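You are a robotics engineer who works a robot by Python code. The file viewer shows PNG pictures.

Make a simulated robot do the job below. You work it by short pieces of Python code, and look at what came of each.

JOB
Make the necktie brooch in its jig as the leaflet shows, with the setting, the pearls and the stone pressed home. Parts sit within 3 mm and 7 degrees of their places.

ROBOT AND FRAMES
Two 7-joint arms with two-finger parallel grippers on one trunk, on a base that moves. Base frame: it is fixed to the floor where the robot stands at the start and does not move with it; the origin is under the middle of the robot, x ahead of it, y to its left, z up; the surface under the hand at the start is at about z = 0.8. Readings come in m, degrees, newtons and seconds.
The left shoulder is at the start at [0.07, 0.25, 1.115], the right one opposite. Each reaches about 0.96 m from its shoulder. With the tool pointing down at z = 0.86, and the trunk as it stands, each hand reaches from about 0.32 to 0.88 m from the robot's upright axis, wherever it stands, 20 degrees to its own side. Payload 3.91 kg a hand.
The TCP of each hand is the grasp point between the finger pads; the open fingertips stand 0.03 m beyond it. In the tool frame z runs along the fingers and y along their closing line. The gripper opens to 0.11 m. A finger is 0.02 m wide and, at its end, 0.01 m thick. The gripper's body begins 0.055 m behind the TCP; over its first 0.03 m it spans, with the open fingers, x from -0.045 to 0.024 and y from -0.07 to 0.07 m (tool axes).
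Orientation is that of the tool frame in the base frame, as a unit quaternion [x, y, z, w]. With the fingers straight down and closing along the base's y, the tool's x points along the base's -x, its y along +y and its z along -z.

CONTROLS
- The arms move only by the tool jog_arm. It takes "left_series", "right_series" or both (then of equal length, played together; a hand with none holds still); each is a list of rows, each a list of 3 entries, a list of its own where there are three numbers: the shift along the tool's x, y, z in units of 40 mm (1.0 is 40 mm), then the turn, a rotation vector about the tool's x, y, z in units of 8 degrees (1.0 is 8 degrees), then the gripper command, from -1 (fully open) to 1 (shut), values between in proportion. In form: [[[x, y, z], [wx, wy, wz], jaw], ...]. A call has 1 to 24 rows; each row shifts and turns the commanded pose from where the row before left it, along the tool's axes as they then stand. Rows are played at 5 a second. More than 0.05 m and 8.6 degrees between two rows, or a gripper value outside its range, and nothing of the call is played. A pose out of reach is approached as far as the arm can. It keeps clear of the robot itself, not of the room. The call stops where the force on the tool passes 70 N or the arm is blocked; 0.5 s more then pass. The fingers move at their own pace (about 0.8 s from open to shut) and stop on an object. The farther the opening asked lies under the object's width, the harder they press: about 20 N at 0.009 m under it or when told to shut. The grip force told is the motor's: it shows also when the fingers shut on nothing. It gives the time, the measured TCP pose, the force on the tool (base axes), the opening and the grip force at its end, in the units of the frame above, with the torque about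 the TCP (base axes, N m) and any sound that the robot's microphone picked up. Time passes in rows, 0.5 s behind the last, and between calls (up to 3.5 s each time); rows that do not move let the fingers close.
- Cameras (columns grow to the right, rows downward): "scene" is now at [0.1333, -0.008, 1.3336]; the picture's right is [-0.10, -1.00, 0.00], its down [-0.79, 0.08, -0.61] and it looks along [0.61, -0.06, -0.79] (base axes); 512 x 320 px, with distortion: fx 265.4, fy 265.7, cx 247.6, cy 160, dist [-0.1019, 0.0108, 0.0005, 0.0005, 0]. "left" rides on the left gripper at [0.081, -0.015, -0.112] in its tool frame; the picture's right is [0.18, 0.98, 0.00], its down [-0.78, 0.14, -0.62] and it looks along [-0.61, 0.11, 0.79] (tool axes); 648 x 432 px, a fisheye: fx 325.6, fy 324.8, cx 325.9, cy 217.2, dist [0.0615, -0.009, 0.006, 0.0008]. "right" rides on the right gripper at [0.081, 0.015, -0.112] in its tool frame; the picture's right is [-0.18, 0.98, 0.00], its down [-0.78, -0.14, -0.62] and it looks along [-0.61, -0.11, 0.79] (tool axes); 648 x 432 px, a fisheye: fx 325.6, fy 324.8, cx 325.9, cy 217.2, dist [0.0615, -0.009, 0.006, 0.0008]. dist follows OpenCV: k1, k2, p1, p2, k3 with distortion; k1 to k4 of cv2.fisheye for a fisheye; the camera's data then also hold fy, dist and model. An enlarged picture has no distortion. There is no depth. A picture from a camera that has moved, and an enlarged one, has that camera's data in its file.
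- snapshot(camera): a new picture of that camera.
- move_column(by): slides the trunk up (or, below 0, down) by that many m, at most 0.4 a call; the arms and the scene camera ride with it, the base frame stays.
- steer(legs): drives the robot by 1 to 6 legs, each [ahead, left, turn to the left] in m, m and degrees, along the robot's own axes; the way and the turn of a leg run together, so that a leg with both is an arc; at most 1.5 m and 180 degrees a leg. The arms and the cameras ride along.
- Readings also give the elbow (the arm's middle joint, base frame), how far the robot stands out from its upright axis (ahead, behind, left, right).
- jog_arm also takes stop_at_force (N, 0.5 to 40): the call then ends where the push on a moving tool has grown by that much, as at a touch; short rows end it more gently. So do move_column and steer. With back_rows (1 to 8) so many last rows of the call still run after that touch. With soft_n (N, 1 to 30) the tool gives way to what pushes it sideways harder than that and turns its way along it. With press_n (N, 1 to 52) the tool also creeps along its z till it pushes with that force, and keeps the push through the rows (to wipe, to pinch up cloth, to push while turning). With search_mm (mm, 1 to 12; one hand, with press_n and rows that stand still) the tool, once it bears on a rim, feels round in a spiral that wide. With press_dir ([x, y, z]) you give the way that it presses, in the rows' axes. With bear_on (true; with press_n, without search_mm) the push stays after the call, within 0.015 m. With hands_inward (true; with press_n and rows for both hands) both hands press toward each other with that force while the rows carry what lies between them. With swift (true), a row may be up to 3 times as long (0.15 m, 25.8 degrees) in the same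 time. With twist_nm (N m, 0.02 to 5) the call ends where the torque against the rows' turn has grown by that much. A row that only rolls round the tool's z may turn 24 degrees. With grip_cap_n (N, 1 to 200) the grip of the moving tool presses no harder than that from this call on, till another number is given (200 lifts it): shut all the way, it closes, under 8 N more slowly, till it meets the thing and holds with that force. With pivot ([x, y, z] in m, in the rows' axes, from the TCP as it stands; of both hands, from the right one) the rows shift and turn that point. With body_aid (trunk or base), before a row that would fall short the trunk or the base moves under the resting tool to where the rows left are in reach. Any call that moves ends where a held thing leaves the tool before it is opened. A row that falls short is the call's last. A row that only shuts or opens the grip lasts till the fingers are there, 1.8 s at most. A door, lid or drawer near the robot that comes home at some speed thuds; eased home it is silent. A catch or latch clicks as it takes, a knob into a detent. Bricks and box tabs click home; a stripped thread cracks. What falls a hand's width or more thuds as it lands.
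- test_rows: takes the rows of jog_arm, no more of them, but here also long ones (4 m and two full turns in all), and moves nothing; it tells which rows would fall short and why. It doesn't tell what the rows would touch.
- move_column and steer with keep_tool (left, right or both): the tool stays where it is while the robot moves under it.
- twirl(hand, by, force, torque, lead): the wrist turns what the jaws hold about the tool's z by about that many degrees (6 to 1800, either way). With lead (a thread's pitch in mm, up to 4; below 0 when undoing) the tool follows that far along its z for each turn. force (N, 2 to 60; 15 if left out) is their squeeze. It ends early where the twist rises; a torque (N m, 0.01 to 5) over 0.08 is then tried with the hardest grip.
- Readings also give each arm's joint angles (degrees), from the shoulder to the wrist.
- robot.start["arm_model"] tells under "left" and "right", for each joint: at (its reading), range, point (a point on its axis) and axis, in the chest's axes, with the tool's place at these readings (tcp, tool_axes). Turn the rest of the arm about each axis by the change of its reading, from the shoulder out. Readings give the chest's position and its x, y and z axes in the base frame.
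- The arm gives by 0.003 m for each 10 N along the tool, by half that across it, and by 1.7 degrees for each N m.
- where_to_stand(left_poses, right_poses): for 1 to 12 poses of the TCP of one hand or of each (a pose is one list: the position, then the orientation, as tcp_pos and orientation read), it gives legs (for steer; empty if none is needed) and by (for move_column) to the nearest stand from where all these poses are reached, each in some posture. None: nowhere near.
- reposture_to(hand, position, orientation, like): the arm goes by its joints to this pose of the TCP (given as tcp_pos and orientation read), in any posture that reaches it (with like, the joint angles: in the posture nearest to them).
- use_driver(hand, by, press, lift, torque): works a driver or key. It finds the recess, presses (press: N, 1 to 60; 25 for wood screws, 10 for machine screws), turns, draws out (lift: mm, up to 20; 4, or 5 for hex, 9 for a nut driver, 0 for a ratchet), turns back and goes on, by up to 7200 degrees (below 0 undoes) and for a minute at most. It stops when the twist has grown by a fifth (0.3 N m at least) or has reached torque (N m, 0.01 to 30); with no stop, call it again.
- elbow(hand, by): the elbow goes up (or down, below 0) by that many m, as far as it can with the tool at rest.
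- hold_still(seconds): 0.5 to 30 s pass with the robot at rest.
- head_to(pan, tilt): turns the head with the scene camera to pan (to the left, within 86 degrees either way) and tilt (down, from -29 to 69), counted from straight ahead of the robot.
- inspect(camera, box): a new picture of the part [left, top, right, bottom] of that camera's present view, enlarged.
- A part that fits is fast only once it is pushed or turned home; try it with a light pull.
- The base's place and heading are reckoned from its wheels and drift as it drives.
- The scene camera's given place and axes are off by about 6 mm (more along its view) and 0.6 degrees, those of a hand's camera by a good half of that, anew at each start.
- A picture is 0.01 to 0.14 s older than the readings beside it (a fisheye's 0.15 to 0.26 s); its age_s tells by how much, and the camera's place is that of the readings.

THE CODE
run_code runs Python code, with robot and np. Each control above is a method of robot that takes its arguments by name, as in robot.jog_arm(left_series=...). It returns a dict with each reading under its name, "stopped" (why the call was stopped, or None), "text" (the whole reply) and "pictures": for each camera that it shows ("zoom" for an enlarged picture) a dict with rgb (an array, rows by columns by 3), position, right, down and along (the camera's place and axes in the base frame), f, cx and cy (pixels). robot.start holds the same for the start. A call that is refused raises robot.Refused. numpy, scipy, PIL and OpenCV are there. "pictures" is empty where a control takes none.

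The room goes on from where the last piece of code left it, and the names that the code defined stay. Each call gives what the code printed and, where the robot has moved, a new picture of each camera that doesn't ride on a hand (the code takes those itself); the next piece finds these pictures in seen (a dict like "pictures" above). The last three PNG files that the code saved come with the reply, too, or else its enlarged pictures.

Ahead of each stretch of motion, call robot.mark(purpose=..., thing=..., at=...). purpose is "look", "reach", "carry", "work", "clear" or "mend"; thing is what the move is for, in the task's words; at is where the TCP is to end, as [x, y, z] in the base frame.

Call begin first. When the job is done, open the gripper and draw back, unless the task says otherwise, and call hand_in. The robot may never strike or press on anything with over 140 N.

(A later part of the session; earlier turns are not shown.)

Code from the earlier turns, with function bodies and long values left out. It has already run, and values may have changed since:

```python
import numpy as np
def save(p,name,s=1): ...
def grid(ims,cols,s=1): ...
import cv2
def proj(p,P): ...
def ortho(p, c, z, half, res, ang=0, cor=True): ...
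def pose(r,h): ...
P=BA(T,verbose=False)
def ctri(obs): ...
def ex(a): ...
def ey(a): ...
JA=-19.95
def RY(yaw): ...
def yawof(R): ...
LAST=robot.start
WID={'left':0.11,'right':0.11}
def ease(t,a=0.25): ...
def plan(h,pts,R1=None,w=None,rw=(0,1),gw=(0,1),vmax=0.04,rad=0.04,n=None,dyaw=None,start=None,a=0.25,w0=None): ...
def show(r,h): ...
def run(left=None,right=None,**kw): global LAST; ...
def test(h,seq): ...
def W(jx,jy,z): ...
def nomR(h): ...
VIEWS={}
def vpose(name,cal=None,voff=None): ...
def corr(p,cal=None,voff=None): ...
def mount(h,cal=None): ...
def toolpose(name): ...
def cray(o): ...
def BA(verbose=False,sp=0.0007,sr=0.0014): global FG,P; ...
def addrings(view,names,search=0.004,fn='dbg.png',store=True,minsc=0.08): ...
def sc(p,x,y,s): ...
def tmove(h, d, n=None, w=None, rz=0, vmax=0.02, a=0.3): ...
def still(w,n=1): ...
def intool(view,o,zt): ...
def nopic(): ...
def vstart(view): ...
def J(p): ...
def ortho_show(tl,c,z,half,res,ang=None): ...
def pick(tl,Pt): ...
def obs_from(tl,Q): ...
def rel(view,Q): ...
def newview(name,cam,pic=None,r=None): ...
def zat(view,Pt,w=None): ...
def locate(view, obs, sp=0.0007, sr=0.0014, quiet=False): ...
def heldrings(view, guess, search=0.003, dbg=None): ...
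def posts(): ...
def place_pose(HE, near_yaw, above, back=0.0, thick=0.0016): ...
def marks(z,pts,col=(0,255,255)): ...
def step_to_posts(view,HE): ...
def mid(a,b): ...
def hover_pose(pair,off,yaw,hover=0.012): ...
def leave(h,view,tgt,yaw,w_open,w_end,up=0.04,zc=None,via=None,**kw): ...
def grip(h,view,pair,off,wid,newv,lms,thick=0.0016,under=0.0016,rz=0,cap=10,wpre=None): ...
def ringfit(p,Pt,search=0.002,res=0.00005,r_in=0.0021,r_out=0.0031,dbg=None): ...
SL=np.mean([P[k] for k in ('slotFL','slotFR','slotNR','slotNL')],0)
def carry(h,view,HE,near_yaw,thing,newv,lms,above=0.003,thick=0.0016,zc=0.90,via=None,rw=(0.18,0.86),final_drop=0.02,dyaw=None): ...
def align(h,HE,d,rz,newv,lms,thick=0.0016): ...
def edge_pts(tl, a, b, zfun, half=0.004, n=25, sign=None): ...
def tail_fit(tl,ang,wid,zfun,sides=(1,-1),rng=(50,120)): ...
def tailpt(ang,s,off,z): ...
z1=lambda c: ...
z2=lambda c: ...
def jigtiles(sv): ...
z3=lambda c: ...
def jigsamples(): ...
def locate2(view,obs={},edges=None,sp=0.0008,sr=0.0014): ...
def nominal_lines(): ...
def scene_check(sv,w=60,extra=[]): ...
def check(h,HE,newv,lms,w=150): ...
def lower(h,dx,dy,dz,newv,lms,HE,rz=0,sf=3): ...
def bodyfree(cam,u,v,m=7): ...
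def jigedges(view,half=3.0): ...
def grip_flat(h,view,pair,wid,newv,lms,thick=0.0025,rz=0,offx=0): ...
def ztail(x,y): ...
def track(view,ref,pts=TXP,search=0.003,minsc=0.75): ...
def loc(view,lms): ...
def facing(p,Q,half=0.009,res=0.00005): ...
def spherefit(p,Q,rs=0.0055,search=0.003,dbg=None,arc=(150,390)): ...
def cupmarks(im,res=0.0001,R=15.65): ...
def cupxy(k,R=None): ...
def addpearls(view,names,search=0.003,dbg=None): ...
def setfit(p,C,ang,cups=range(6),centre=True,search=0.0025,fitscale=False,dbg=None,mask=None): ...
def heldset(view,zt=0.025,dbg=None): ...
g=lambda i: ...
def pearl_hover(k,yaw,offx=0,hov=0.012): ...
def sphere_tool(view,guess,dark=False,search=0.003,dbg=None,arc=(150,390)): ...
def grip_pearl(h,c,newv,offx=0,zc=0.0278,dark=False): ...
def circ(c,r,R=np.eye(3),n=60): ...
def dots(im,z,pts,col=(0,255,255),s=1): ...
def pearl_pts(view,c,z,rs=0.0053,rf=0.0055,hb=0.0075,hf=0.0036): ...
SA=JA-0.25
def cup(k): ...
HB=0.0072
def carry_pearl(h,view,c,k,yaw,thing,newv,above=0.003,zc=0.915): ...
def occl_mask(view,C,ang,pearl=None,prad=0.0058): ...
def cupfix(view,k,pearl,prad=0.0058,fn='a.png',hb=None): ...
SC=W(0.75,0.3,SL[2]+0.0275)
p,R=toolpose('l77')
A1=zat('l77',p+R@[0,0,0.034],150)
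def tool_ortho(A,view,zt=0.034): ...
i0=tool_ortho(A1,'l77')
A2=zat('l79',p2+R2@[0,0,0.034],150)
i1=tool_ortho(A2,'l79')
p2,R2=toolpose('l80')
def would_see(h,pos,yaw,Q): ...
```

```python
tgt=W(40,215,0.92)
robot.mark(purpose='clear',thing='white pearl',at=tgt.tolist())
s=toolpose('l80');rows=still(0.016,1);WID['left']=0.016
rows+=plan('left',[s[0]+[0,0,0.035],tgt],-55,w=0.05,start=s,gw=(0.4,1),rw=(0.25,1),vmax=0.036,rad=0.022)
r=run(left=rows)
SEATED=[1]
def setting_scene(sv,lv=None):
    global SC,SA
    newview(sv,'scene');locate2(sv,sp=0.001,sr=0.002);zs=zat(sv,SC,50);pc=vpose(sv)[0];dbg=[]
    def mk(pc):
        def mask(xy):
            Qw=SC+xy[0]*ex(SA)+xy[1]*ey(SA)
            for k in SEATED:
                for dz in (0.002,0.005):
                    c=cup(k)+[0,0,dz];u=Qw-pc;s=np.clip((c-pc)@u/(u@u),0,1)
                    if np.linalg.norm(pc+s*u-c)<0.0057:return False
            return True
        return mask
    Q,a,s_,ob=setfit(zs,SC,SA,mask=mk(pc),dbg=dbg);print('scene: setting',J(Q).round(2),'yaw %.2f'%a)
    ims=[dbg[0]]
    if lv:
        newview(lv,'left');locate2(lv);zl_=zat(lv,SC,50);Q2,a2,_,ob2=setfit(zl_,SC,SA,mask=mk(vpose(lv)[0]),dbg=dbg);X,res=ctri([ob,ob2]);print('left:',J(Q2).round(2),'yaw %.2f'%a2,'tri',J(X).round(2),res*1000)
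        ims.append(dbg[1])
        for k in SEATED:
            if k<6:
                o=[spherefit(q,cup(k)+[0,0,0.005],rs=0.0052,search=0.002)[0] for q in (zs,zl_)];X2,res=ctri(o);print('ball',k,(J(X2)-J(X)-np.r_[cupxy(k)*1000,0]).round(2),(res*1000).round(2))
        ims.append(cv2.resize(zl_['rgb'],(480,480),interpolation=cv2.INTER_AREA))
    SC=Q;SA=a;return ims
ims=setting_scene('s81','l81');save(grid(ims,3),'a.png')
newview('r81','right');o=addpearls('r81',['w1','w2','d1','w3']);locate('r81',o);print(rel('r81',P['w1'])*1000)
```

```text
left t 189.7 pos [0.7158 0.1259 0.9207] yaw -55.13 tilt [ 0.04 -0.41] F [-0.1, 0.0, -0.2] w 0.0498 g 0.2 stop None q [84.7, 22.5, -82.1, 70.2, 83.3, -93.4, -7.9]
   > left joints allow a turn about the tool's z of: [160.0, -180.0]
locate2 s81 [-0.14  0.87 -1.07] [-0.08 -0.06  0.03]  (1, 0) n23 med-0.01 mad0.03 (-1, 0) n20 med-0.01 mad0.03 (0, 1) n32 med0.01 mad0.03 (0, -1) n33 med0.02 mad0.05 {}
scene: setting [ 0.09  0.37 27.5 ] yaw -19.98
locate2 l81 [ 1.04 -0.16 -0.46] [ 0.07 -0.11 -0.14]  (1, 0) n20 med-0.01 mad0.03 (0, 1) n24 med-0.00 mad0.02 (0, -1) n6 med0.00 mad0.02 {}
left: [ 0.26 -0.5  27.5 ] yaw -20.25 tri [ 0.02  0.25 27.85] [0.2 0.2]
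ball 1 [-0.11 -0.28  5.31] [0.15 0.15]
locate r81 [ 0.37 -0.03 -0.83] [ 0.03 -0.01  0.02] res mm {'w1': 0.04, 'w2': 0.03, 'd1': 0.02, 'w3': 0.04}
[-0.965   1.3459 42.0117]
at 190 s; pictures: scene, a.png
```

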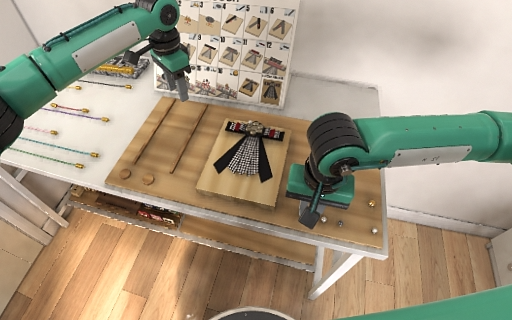

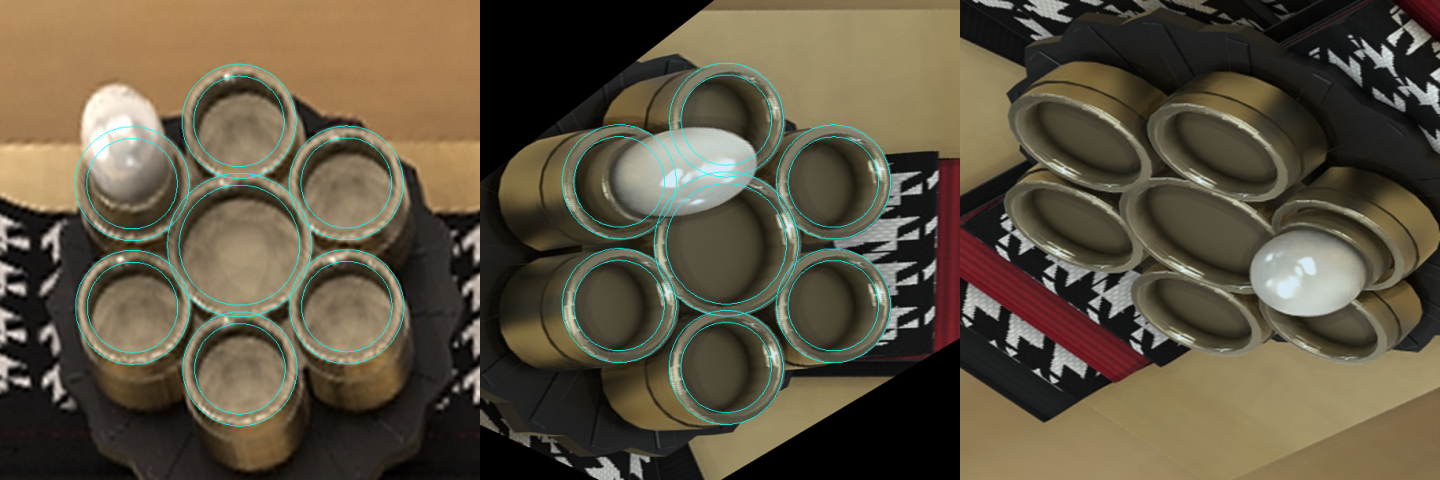

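```python
SC=W(-0.05,0.3,SL[2]+0.02775)
def pick_pearl(view,name,newv,others,offx=0,zc=0.0278):
    d=rel(view,P[name]);dz=d[2]-zc
    robot.mark(purpose='reach',thing=('white' if name[0]=='w' else 'dark')+' pearl',at=(P[name]+[0,0,zc]).tolist())
    run(right=tmove('right',[d[0]-offx,d[1],dz*0.3],n=1)+tmove('right',[0,0,dz*0.7],n=2)+still(0.0,1),grip_cap_n=25)
    newview(newv,'right');o=addpearls(newv,others) if others else {}
    if o:locate(newv,o)
    m=rel(newv,P[name]);print('map',m*1000)
    c=heldball(newv,np.array([m[0],0,m[2]]),name[0]=='d');return c
def heldball(view,g_,dark,fn='b.png'):
    p,R=toolpose(view);Q=p+R@g_;z=zat(view,Q,50);res=0.00005;im,back,fwd=facing(z,Q,0.009,res)
    lab=cv2.GaussianBlur(cv2.cvtColor(im,cv2.COLOR_RGB2LAB).astype(np.float32),(0,0),2)*np.array([0.5,1,2],np.float32)
    rs=0.00525;th=np.radians(np.r_[np.linspace(235,305,25)]);U=np.stack([np.cos(th),np.sin(th)],1);best_=None
    xs=np.arange(-0.0015,0.00151,0.00005);sc_=[]
    for dx in xs:
        c=fwd(p+R@(g_+[dx,0,0]))[0]
        f=lambda r_:cv2.remap(lab,*[(c[k]+U[:,k]*r_/res)[None].astype(np.float32) for k in (0,1)],cv2.INTER_LINEAR)[0]
        sc_.append(np.minimum(np.linalg.norm(f(rs+0.00015)-f(rs-0.00015),axis=1),25).mean())
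    c=g_+[xs[int(np.argmax(sc_))],0,0];print('ball in hand',c*1000)
    im=z['rgb'].copy()
    for pts,col in zip(pearl_pts(view,c,z,rs=0.00525,rf=0.0053,hb=0.0066,hf=0.0033)[:2],((0,255,0),(255,0,0))):dots(im,z,pts,col)
    save(im[124:524,124:524],fn);return c
PC=pick_pearl('r81','w1','r82',['w2','d1','w3'])
if 0.009<LAST['right_gripper_width']<0.0115:
    carry_pearl('right','r82',PC,2,JA,'white pearl','r83',above=0.0025)
    locate2('r83');d,ob=cupfix('r83',2,PC)
```

```text
right t 191.2 pos [ 0.3761 -0.1512  0.8452] yaw -19.81 tilt [-0.23  0.04] F [-0.3, 0.5, 0.0] w 0.0094 g 19.2 stop None q [72.6, 45.4, -88.7, 135.6, -106.5, 90.9, -70.2]
   > right joints allow a turn about the tool's z of: [250.0, -100.0]
locate r82 [ 0.25  0.19 -0.91] [ 0.05 -0.01  0.01] res mm {'w2': 0.02, 'd1': 0.04, 'w3': 0.06}
map [-0.925  -0.6439 27.6834]
ball in hand [-1.225   0.     27.6834]
right t 194.2 pos [ 0.6023 -0.0475  0.8967] yaw -19.81 tilt [-0.13 -0.09] F [0.8, 0.1, -0.6] w 0.0094 g 20.2 stop None q [82.5, 22.4, -83.6, 91.6, -97.0, 93.7, -91.6]
   > right joints allow a turn about the tool's z of: [270.0, -80.0]
locate2 r83 [ 0.42 -0.45  2.84] [0.03 0.04 0.11]  (1, 0) n16 med0.01 mad0.03 (0, 1) n16 med-0.00 mad0.01 (0, -1) n22 med0.01 mad0.03 {}
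setting [-0.02  0.02 27.75] yaw -19.71 scale -0.0013 step [-0.03 -0.67  5.12]
at 194 s; pictures: scene, b.png, a.png
```

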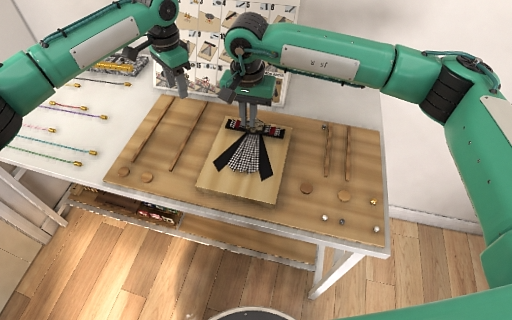

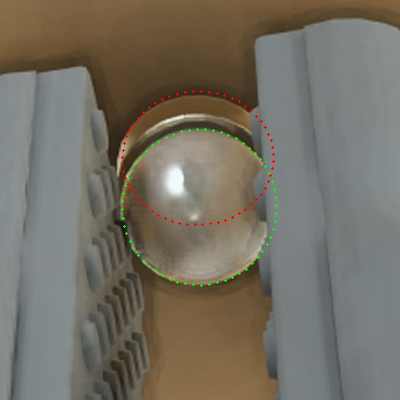

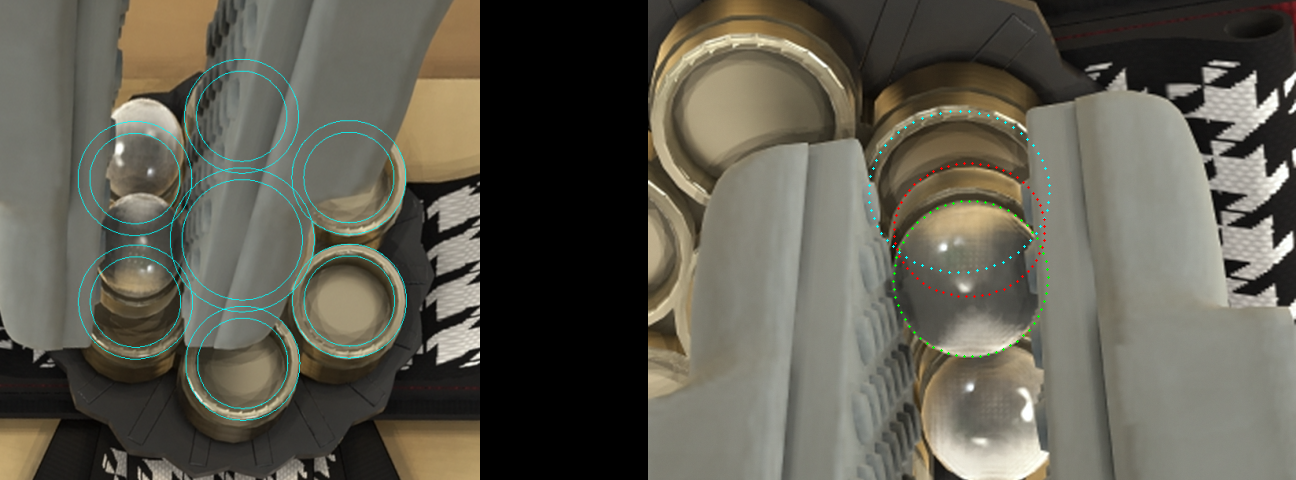

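```python
def press_pearl(d,k,newv,pc,thing,sf=6):
    robot.mark(purpose='work',thing=thing,at=(cup(k)-RY(yawof(pose(LAST,'right')[1]))@(pc+[0,0,HB-0.002])).tolist())
    a=max(d[2]-0.0008,0.0005)
    rows=tmove('right',[d[0],d[1],a*0.4],n=1)+tmove('right',[0,0,a*0.6],n=1)+tmove('right',[0,0,0.008],n=7,a=0.03)
    r=run(right=rows,stop_at_force=sf)
    newview(newv,'right');locate2(newv);d2,ob=cupfix(newv,k,pc)
    return 'snap' in r['text'],d2
ok,d2=press_pearl(d+[-0.0002,0,0],2,'r84',PC,'white pearl')
```

```text
right t 196.1 pos [ 0.6036 -0.0496  0.8922] yaw -19.81 tilt [-0.11  0.02] F [-0.4, 1.1, 1.0] w 0.0094 g 19.8 stop stopped in row 7 (right hand): the force on the tool changed by as much as was asked; the commanded pose now lies on the row's line, as far along as the tool got q [82.2, 22.7, -83.8, 91.6, -97.3, 93.3, -91.9]
   > right joints allow a turn about the tool's z of: [270.0, -80.0]
   > heard: snap
   > stopped in row 7 (right hand): the force on the tool changed by as much as was asked; the commanded pose now lies on the row's line, as far along as the tool got
locate2 r84 [ 0.6  -0.13 -0.84] [0.02 0.03 0.13]  (1, 0) n15 med-0.00 mad0.01 (0, 1) n16 med0.01 mad0.01 (0, -1) n22 med0.00 mad0.02 {}
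setting [ 0.61 -0.41 27.75] yaw -19.37 scale -0.0049 step [ 0.45 -0.14 -2.09]
at 196 s; pictures: scene, a.png
```

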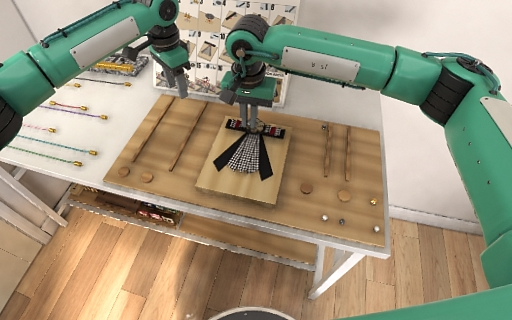

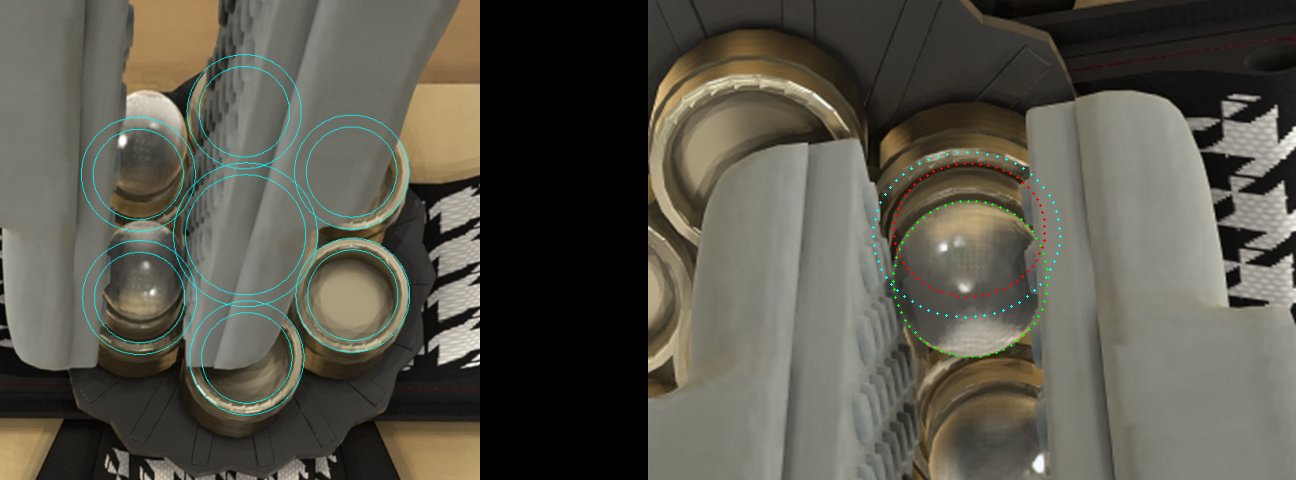

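```python
SEATED=[1,2]
def next_pearl(view,name,yaw,newv,others,offx=0,wopen=0.0135,hov=0.012):
    tr=pearl_hover(name,yaw,offx,hov)
    robot.mark(purpose='reach',thing=('white' if name[0]=='w' else 'dark')+' pearl',at=(tr-[0,0,hov+0.002]).tolist())
    run(right=leave('right',view,tr,yaw,wopen,0.017,up=0.027))
    newview(newv,'right');o=addpearls(newv,[name]+others);locate(newv,o);print(rel(newv,P[name])*1000)
    n=newv[1:];ims=setting_scene('s'+n,'l'+n);save(grid(ims+[cv2.resize(VIEWS[newv]['pic']['rgb'][:,108:540],(480,480))],4),'a.png')
next_pearl('r84','d2',JA-90,'r85',[],offx=-0.0005)
```

```text
right t 200.4 pos [ 0.6228 -0.2544  0.8579] yaw -110.11 tilt [ 0.32 -0.06] F [0.5, -0.3, -0.1] w 0.0169 g 0.0 stop None q [76.1, 45.1, -79.9, 95.1, -100.2, 90.8, -20.9]
   > right joints allow a turn about the tool's z of: [190.0, -150.0]
locate r85 [-0.79  0.09  0.13] [ 0.    0.03 -0.01] res mm {'d2': 0.02}
[ 0.3295  1.072  40.2778]
locate2 s85 [-0.04  0.07 -1.09] [-0.01 -0.06  0.04]  (1, 0) n23 med-0.01 mad0.07 (-1, 0) n20 med-0.00 mad0.01 (0, 1) n32 med0.01 mad0.02 (0, -1) n33 med0.00 mad0.06 {}
scene: setting [ 0.56 -0.29 27.75] yaw -19.80
locate2 l85 [ 0.89  0.2  -0.06] [-0.01 -0.02  0.06]  (1, 0) n21 med-0.00 mad0.01 (0, 1) n23 med0.00 mad0.01 (0, -1) n8 med-0.01 mad0.01 {}
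left: [ 0.9  -0.56 27.75] yaw -20.24 tri [ 0.76 -0.32 27.77] [0.1662 0.1662]
ball 1 [-0.07 -0.35  5.23] [0.18 0.18]
ball 2 [ 0.12 -0.16  5.31] [0.15 0.15]
at 200 s; pictures: scene, a.png
```

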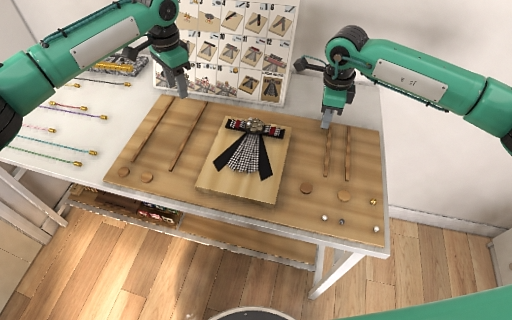

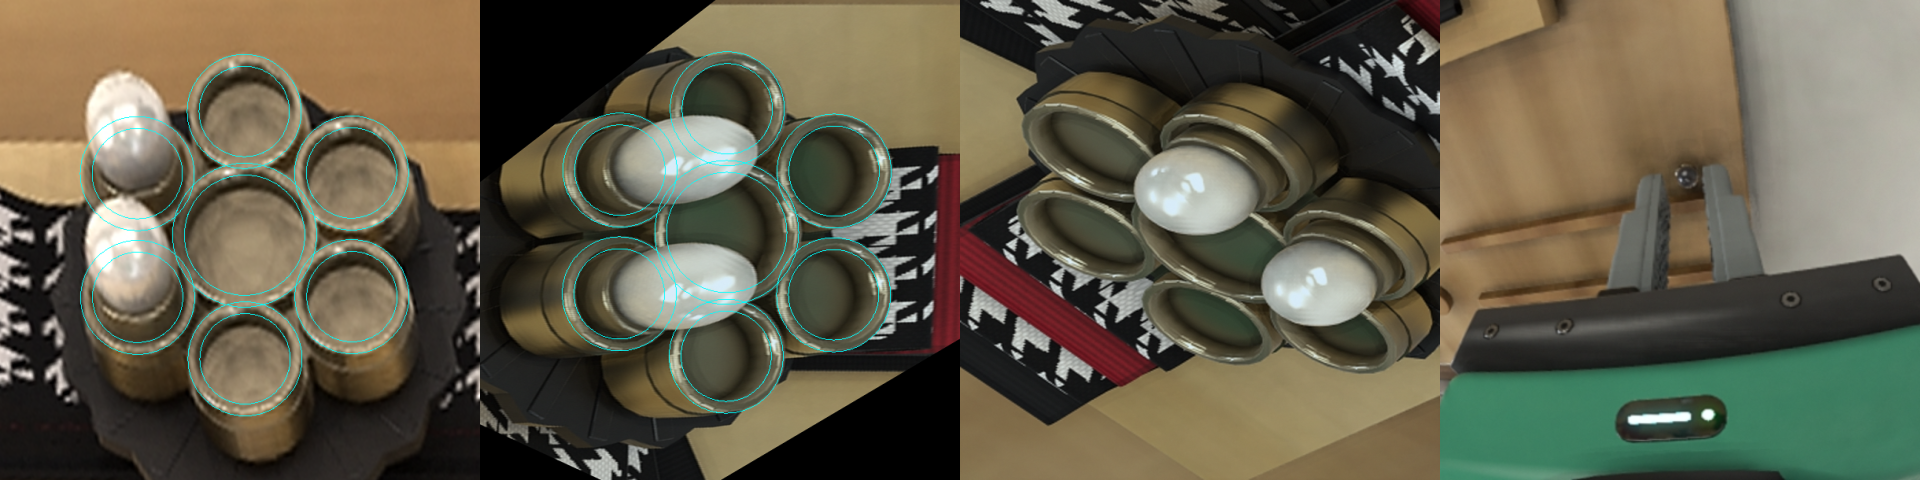

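```python
o=addpearls('r85',['d2']);locate2('r85',o);print(rel('r85',P['d2'])*1000,toolpose('r85')[0])
def fingermarks(hv,z,s=1):
    p,R=toolpose(hv);w=VIEWS[hv]['w'];im=cv2.resize(z['rgb'],None,fx=s,fy=s,interpolation=cv2.INTER_CUBIC)
    pts=[p+R@np.array([x,sd*(w/2+y),0.029]) for sd in (1,-1) for x in (-0.0099,0.0099) for y in (0.0009,0.0045)]
    return dots(im,z,pts,(255,0,0),s)
zs=zat('s85',P['d2']+[0,0,0.008],40);save(fingermarks('r85',zs,1.6),'a.png')
```

```text
locate2 r85 [-0.69  0.49  0.9 ] [-0.    0.02  0.05]  (0, -1) n18 med0.01 mad0.02 {'d2': 0.04}
[-0.0728  1.0178 41.0535] [ 0.6213 -0.2539  0.858 ]
at 200 s; pictures: a.png
```

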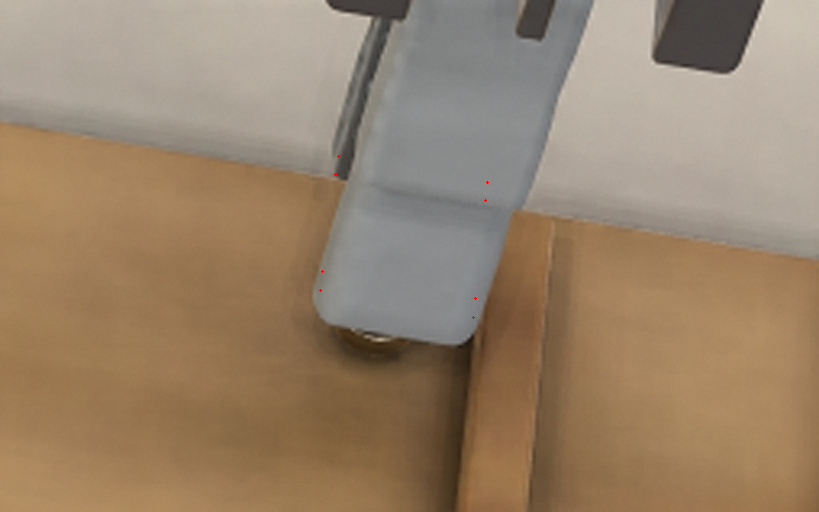

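```python
SC=W(0.7,-0.3,SL[2]+0.02775);SA=JA
PC=pick_pearl('r85','d2','r86',[],offx=-0.0005,zc=0.0276)
o=addpearls('r86',[]);locate2('r86');m=rel('r86',P['d2']);print('with jig edge',m*1000)
PC=heldball('r86',np.array([m[0],0,(m[2]+0.0276)/2]),True)
if 0.009<LAST['right_gripper_width']<0.0115:
    carry_pearl('right','r86',PC,3,JA-120,'dark pearl','r87',above=0.0025)
    locate2('r87');d,ob=cupfix('r87',3,PC)
```

```text
right t 201.8 pos [ 0.6237 -0.2537  0.8455] yaw -110.11 tilt [0.25 0.04] F [-0.1, -0.3, 0.4] w 0.0097 g 19.8 stop None q [75.2, 44.9, -80.3, 94.4, -100.8, 89.8, -21.3]
   > right joints allow a turn about the tool's z of: [190.0, -150.0]
map [-1.1511 -1.0233 28.1913]
ball in hand [ 0.1989  0.     28.1913]
locate2 r86 [-0.29 -1.22 -0.01] [-0.02  0.01  0.06]  (0, -1) n16 med-0.00 mad0.02 {}
with jig edge [ 0.1583 -1.2557 28.2112]
ball in hand [ 0.4083  0.     27.9056]
right t 204.5 pos [ 0.5917 -0.0586  0.8954] yaw -139.87 tilt [-0.19  0.18] F [0.2, 0.0, -0.9] w 0.0097 g 20.1 stop None q [78.9, 24.2, -79.5, 94.7, -99.8, 96.4, 28.8]
   > right joints allow a turn about the tool's z of: [150.0, -200.0]
locate2 r87 [-0.53  0.23 -0.05] [ 0.   -0.01  0.09]  (1, 0) n20 med0.00 mad0.01 (0, 1) n28 med0.02 mad0.02 (0, -1) n9 med-0.01 mad0.03 {}
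setting [-1.06  0.11 27.75] yaw -21.54 scale 0.0019 step [-0.62 -0.24  1.4 ]
at 204 s; pictures: scene, b.png, a.png
```

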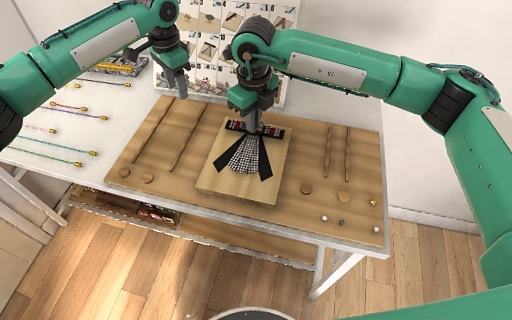

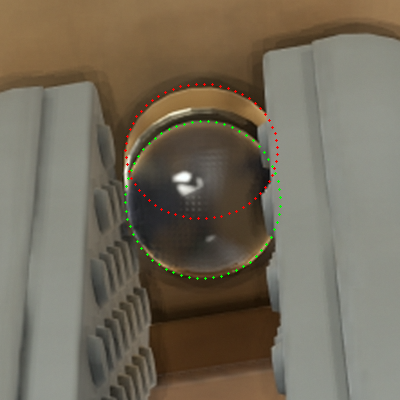

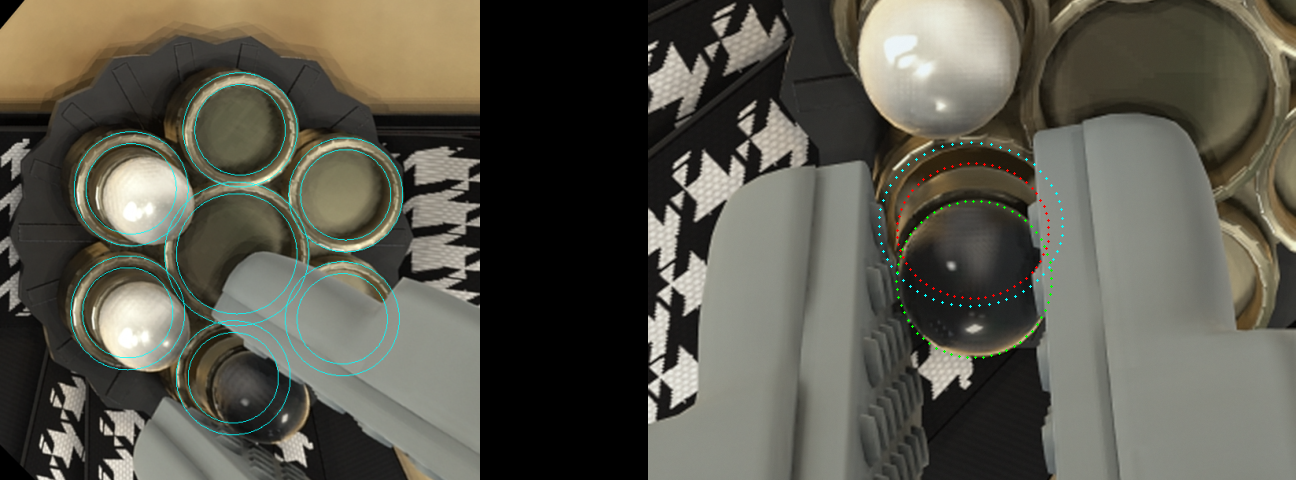

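```python
newview('s87','scene');locate2('s87',sp=0.001,sr=0.002);newview('l87','left');locate2('l87')
zl_=zat('l87',SC,50);im=zl_['rgb'].copy()
for k in range(7):dots(im,zl_,circ(cup(k),0.0065+(k==6)*0.0019,n=30))
zs,crop,top=scene_check('s87')
save(grid([top,im],2),'a.png')
```

```text
locate2 s87 [ 0.    0.19 -1.13] [-0.04 -0.06  0.04]  (1, 0) n17 med-0.02 mad0.03 (-1, 0) n20 med-0.02 mad0.04 (0, 1) n32 med0.00 mad0.06 (0, -1) n33 med0.01 mad0.06 {}
locate2 l87 [ 1.53  0.25 -0.15] [ 0.01 -0.02  0.06]  (1, 0) n20 med-0.00 mad0.02 (0, 1) n24 med0.00 mad0.02 {}
at 204 s; pictures: a.png
```

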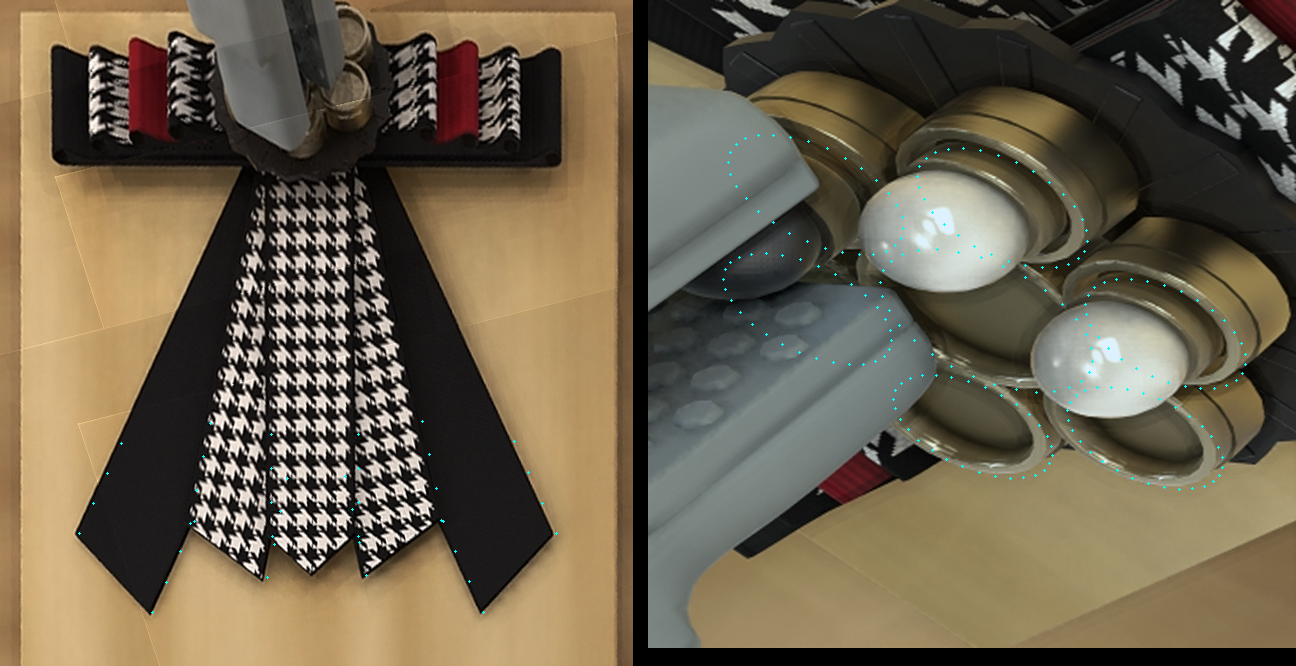

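```python
SC=W(-0.9,0.1,SL[2]+0.02775);SA=-21.2
ok,d2=press_pearl(d+[0.0001,0,0],3,'r88',PC,'dark pearl')
```

```text
right t 206.8 pos [ 0.5905 -0.0591  0.8919] yaw -139.87 tilt [-0.19  0.18] F [1.2, -1.2, 1.8] w 0.0097 g 20.0 stop stopped in row 9 (right hand): the force on the tool changed by as much as was asked; the commanded pose now lies on the row's line, as far along as the tool got q [78.7, 24.1, -79.7, 94.8, -100.0, 96.2, 28.9]
   > right joints allow a turn about the tool's z of: [150.0, -200.0]
   > heard: snap
   > stopped in row 9 (right hand): the force on the tool changed by as much as was asked; the commanded pose now lies on the row's line, as far along as the tool got
locate2 r88 [ 0.27  0.62 -0.2 ] [ 0.02 -0.02  0.14]  (1, 0) n20 med0.00 mad0.01 (0, 1) n28 med-0.01 mad0.02 (0, -1) n7 med0.00 mad0.02 {}
setting [-1.25  0.7  27.75] yaw -20.57 scale -0.0011 step [ 0.01 -0.15 -2.05]
at 207 s; pictures: scene, a.png
```

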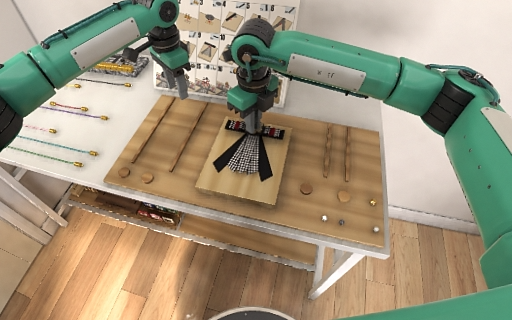

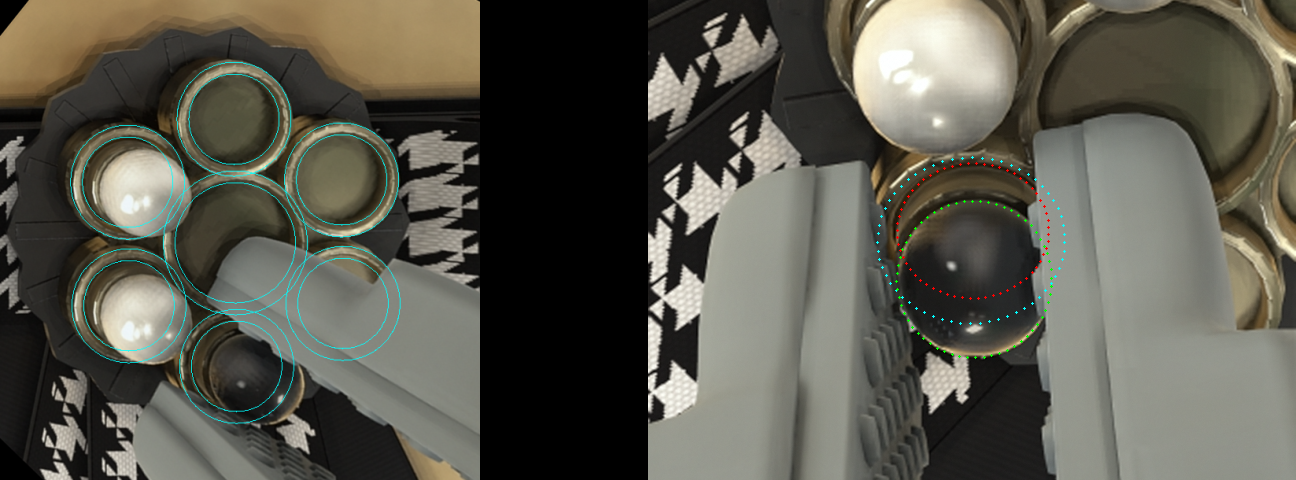

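```python
SEATED=[1,2,3];SC=W(-1.2,0.7,SL[2]+0.02775);SA=-20.6
def next_pearl(view,name,yaw,newv,others,offx=0,wopen=0.0135,hov=0.012,wend=0.017):
    tr=pearl_hover(name,yaw,offx,hov)
    robot.mark(purpose='reach',thing='stone' if name=='stone' else ('white' if name[0]=='w' else 'dark')+' pearl',at=(tr-[0,0,hov+0.002]).tolist())
    p,R=toolpose(view);rows=still(wopen,1);WID['right']=wopen
    rows+=tmove('right',[0,0,-0.004],n=1)+tmove('right',[0,0,-0.008],n=1);p=p-R[:,2]*0.012
    rows+=plan('right',[p+[0,0,0.018],np.r_[tr[:2],0.912],tr],yaw,w=wend,start=(p,R),rw=(0.15,0.85),gw=(0.3,0.8),vmax=0.036,rad=0.025,a=0.2)
    run(right=rows)
    newview(newv,'right');o=addpearls(newv,([name] if name!='stone' else [])+others)
    if o:locate(newv,o);print(rel(newv,P[name])*1000)
    locate2(newv,o);print(rel(newv,P[name])*1000)
    n=newv[1:];ims=setting_scene('s'+n,'l'+n);save(grid(ims+[cv2.resize(VIEWS[newv]['pic']['rgb'][:,108:540],(480,480))],4),'a.png')
next_pearl('r88','w2',JA-60,'r89',['d1'])
```

```text
right t 210.2 pos [ 0.3631 -0.1861  0.8593] yaw -80.02 tilt [ 0.03 -0.32] F [-0.2, -0.4, -0.2] w 0.0168 g 0.1 stop None q [71.0, 51.8, -83.6, 139.8, -104.4, 93.6, -13.1]
   > right joints allow a turn about the tool's z of: [190.0, -160.0]
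locate r89 [-0.03  0.26 -0.65] [ 0.03 -0.   -0.  ] res mm {'w2': 0.06, 'd1': 0.08}
[ 0.4105 -0.0056 42.2654]
locate2 r89 [-0.12  0.12 -0.96] [ 0.02 -0.01  0.03]  (0, -1) n16 med0.00 mad0.05 {'w2': 0.04, 'd1': 0.06}
[ 0.5762  0.0425 41.9812]
locate2 s89 [-0.07  0.45 -1.34] [-0.03 -0.08  0.02]  (1, 0) n23 med-0.00 mad0.04 (-1, 0) n20 med-0.01 mad0.03 (0, 1) n32 med-0.02 mad0.04 (0, -1) n33 med0.02 mad0.04 {}
scene: setting [-0.55  0.83 27.75] yaw -19.49
locate2 l89 [ 1.14  0.01 -0.42] [ 0.01 -0.03  0.09]  (1, 0) n20 med-0.00 mad0.02 (0, 1) n24 med0.00 mad0.01 (0, -1) n7 med-0.00 mad0.02 {}
left: [-0.14  0.48 27.75] yaw -20.04 tri [-0.31  0.79 27.79] [0.2026 0.2026]
ball 1 [-0.16 -0.24  5.27] [0.18 0.18]
ball 2 [ 0.05 -0.22  5.24] [0.18 0.18]
ball 3 [0.13 0.04 5.31] [0.27 0.27]
at 210 s; pictures: scene, a.png
```

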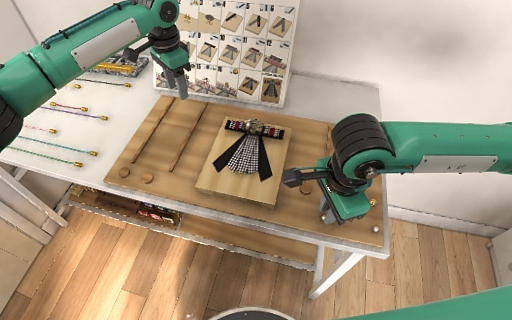

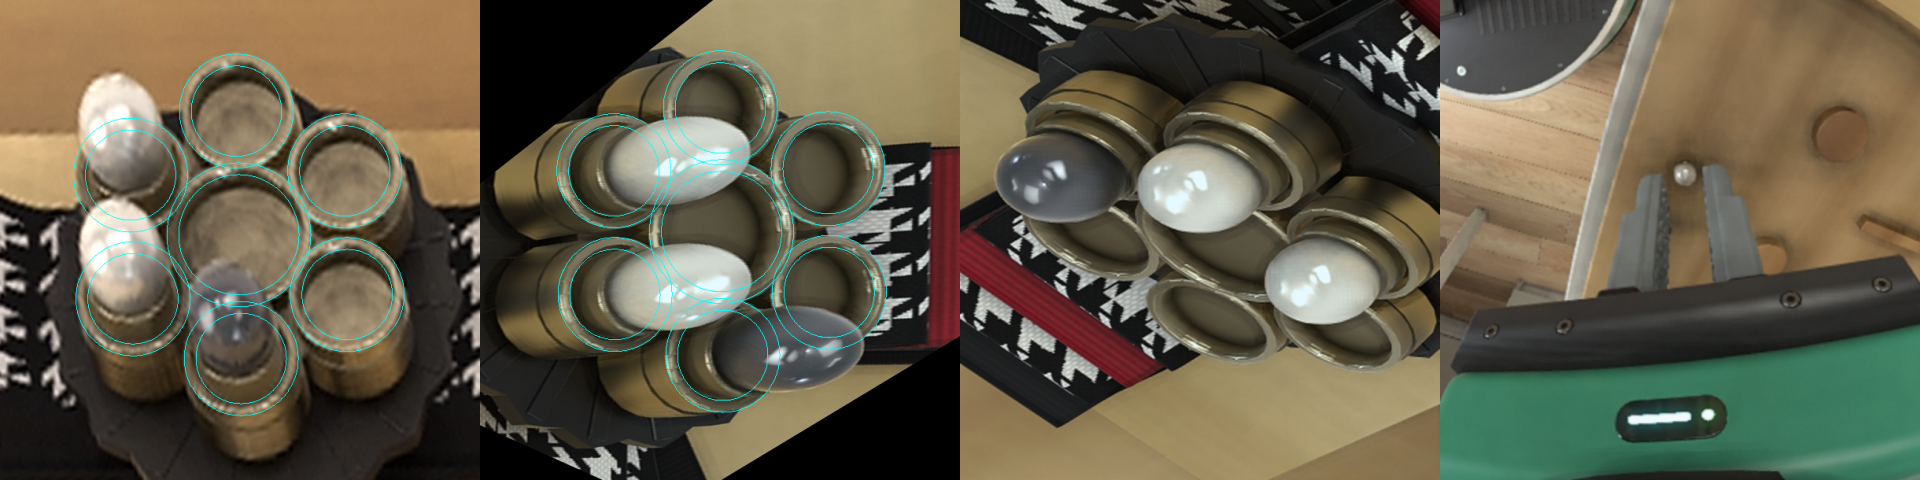

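```python
SC=W(-0.4,0.8,SL[2]+0.02775);SA=-19.8
def carry_pearl(h,view,c,k,yaw,thing,newv,above=0.003,zc=0.92,hb=None):
    R=RY(yaw);tgt=cup(k)-R@(np.array(c)+[0,0,HB if hb is None else hb])+[0,0,above]
    robot.mark(purpose='carry',thing=thing,at=(tgt-[0,0,above+0.002]).tolist())
    s=toolpose(view);zc=max(zc,tgt[2]+0.022)
    rows=plan(h,[np.r_[s[0][:2],zc],np.r_[tgt[:2],zc+0.002],tgt+[0,0,0.010]],yaw,start=s,vmax=0.034,rad=0.028,rw=(0.2,0.85))
    rows+=tmove(h,[0,0,0.004],n=1)+tmove(h,[0,0,0.004],n=1)+tmove(h,[0,0,0.002],n=1)
    run(**{h:rows});newview(newv,h)
PC=pick_pearl('r89','w2','r90',['d1'],zc=0.0277)
if 0.009<LAST['right_gripper_width']<0.0115:
    carry_pearl('right','r90',PC,4,JA-60,'white pearl','r91')
    locate2('r91');d,ob=cupfix('r91',4,PC)
```

```text
right t 211.6 pos [ 0.363  -0.1852  0.8448] yaw -80.02 tilt [-0.06 -0.25] F [-0.2, -0.8, -0.8] w 0.0099 g 20.2 stop None q [69.4, 51.8, -84.7, 139.2, -106.8, 92.6, -13.5]
   > right joints allow a turn about the tool's z of: [190.0, -160.0]
locate r90 [-2.85  0.9  -0.62] [ 0.04  0.04 -0.04] res mm {'d1': 0.05}
map [-1.622   3.1989 27.6767]
ball in hand [-0.122   0.     27.6767]
right t 215.2 pos [ 0.5989 -0.0736  0.8977] yaw -80.02 tilt [-0.01  0.16] F [0.3, 1.0, -0.2] w 0.0099 g 19.5 stop None q [80.0, 25.8, -80.5, 94.5, -98.9, 95.6, -32.5]
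   > right joints allow a turn about the tool's z of: [210.0, -140.0]
locate2 r91 [ 0.58 -0.99  0.97] [-0.01  0.03  0.05]  (1, 0) n17 med0.00 mad0.01 (0, -1) n27 med-0.00 mad0.03 {}
setting [-0.21  0.33 27.75] yaw -20.27 scale 0.0009 step [ 1.06 -4.16  5.32]
at 215 s; pictures: scene, b.png, a.png
```

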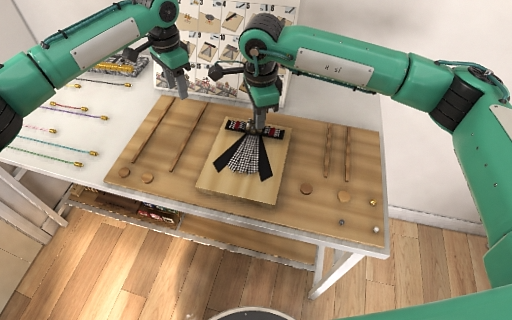

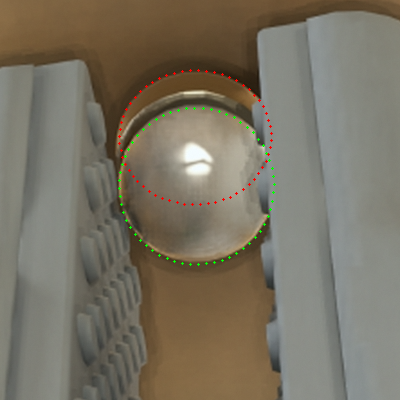

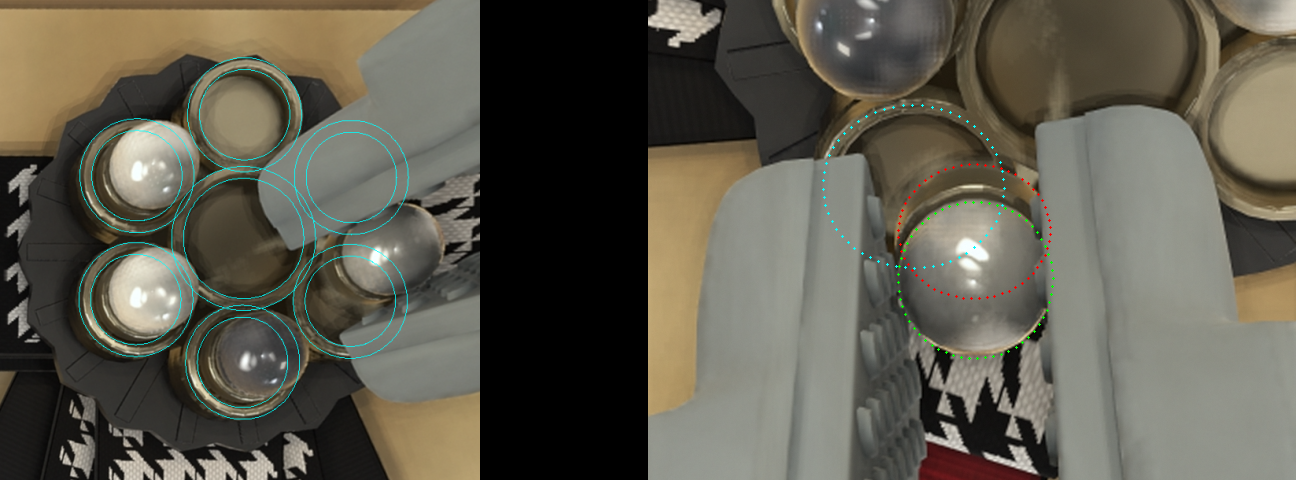

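```python
PC=heldball('r91',np.array([0.0002,0,0.0278]),False)
d,ob=cupfix('r91',4,PC)
run(right=tmove('right',[d[0],d[1],0.001],n=2)+tmove('right',[0,0,d[2]-0.003],n=1))
newview('r92','right');locate2('r92');d,ob=cupfix('r92',4,PC)
```

```text
ball in hand [-0.   0.  27.8]
setting [-0.21  0.33 27.75] yaw -20.30 scale 0.0011 step [ 0.93 -4.17  5.2 ]
right t 216.2 pos [ 0.5932 -0.0728  0.8928] yaw -80.02 tilt [-0.01  0.16] F [-0.2, -0.3, 0.5] w 0.0099 g 19.9 stop None q [79.6, 26.1, -80.7, 95.4, -99.2, 95.3, -31.8]
   > right joints allow a turn about the tool's z of: [210.0, -140.0]
locate2 r92 [ 1.55 -1.    1.29] [0.02 0.04 0.02]  (1, 0) n19 med0.01 mad0.03 (0, -1) n26 med0.00 mad0.03 {}
setting [-0.62  0.58 27.75] yaw -20.55 scale 0.0117 step [-0.38 -0.33  0.81]
at 216 s; pictures: scene, b.png, a.png
```

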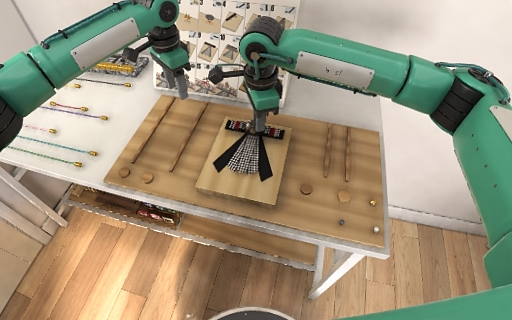

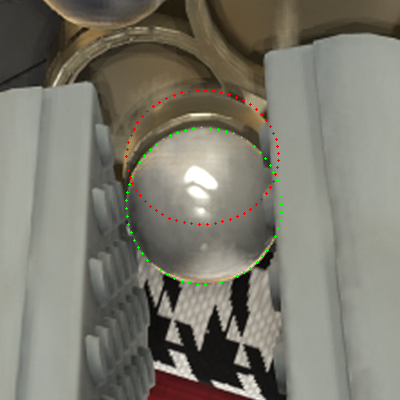

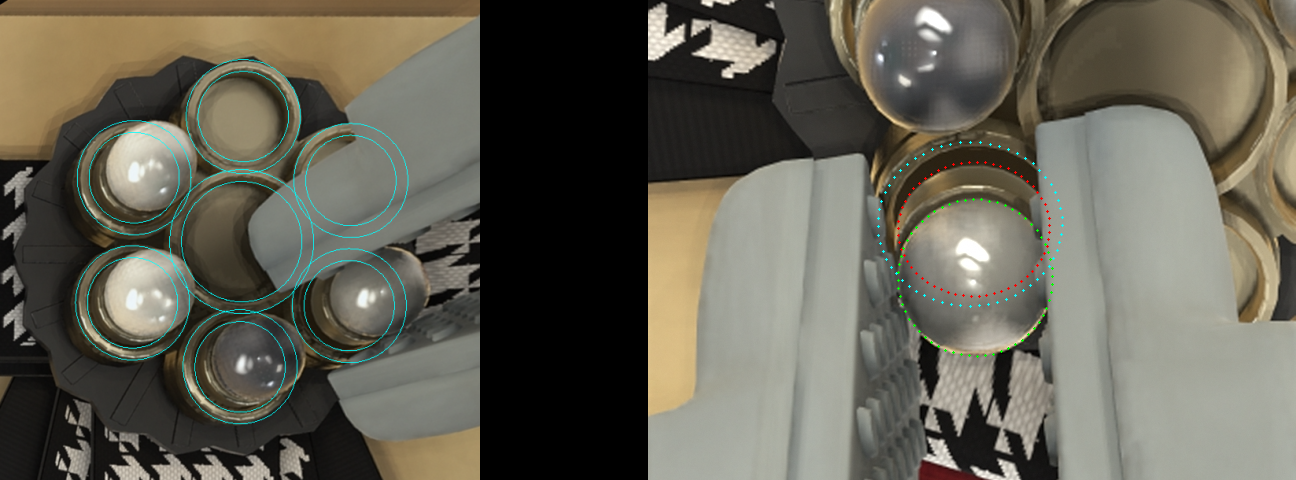

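```python
ok,d2=press_pearl(np.array([0.0,-0.0003,0.0015]),4,'r93',PC,'white pearl')
```

```text
right t 218.3 pos [ 0.5933 -0.0732  0.8902] yaw -80.02 tilt [0.07 0.09] F [0.9, -0.3, 0.9] w 0.0099 g 20.3 stop stopped in row 8 (right hand): the force on the tool changed by as much as was asked; the commanded pose now lies on the row's line, as far along as the tool got q [79.5, 26.2, -80.8, 95.5, -99.4, 95.1, -31.8]
   > right joints allow a turn about the tool's z of: [210.0, -140.0]
   > heard: snap
   > stopped in row 8 (right hand): the force on the tool changed by as much as was asked; the commanded pose now lies on the row's line, as far along as the tool got
locate2 r93 [ 0.67 -1.    1.2 ] [0.02 0.04 0.01]  (1, 0) n19 med-0.03 mad0.01 (0, -1) n25 med-0.00 mad0.02 {}
setting [-1.11 -0.19 27.75] yaw -20.64 scale 0.0166 step [-0.02 -0.52 -2.38]
at 218 s; pictures: scene, a.png
```

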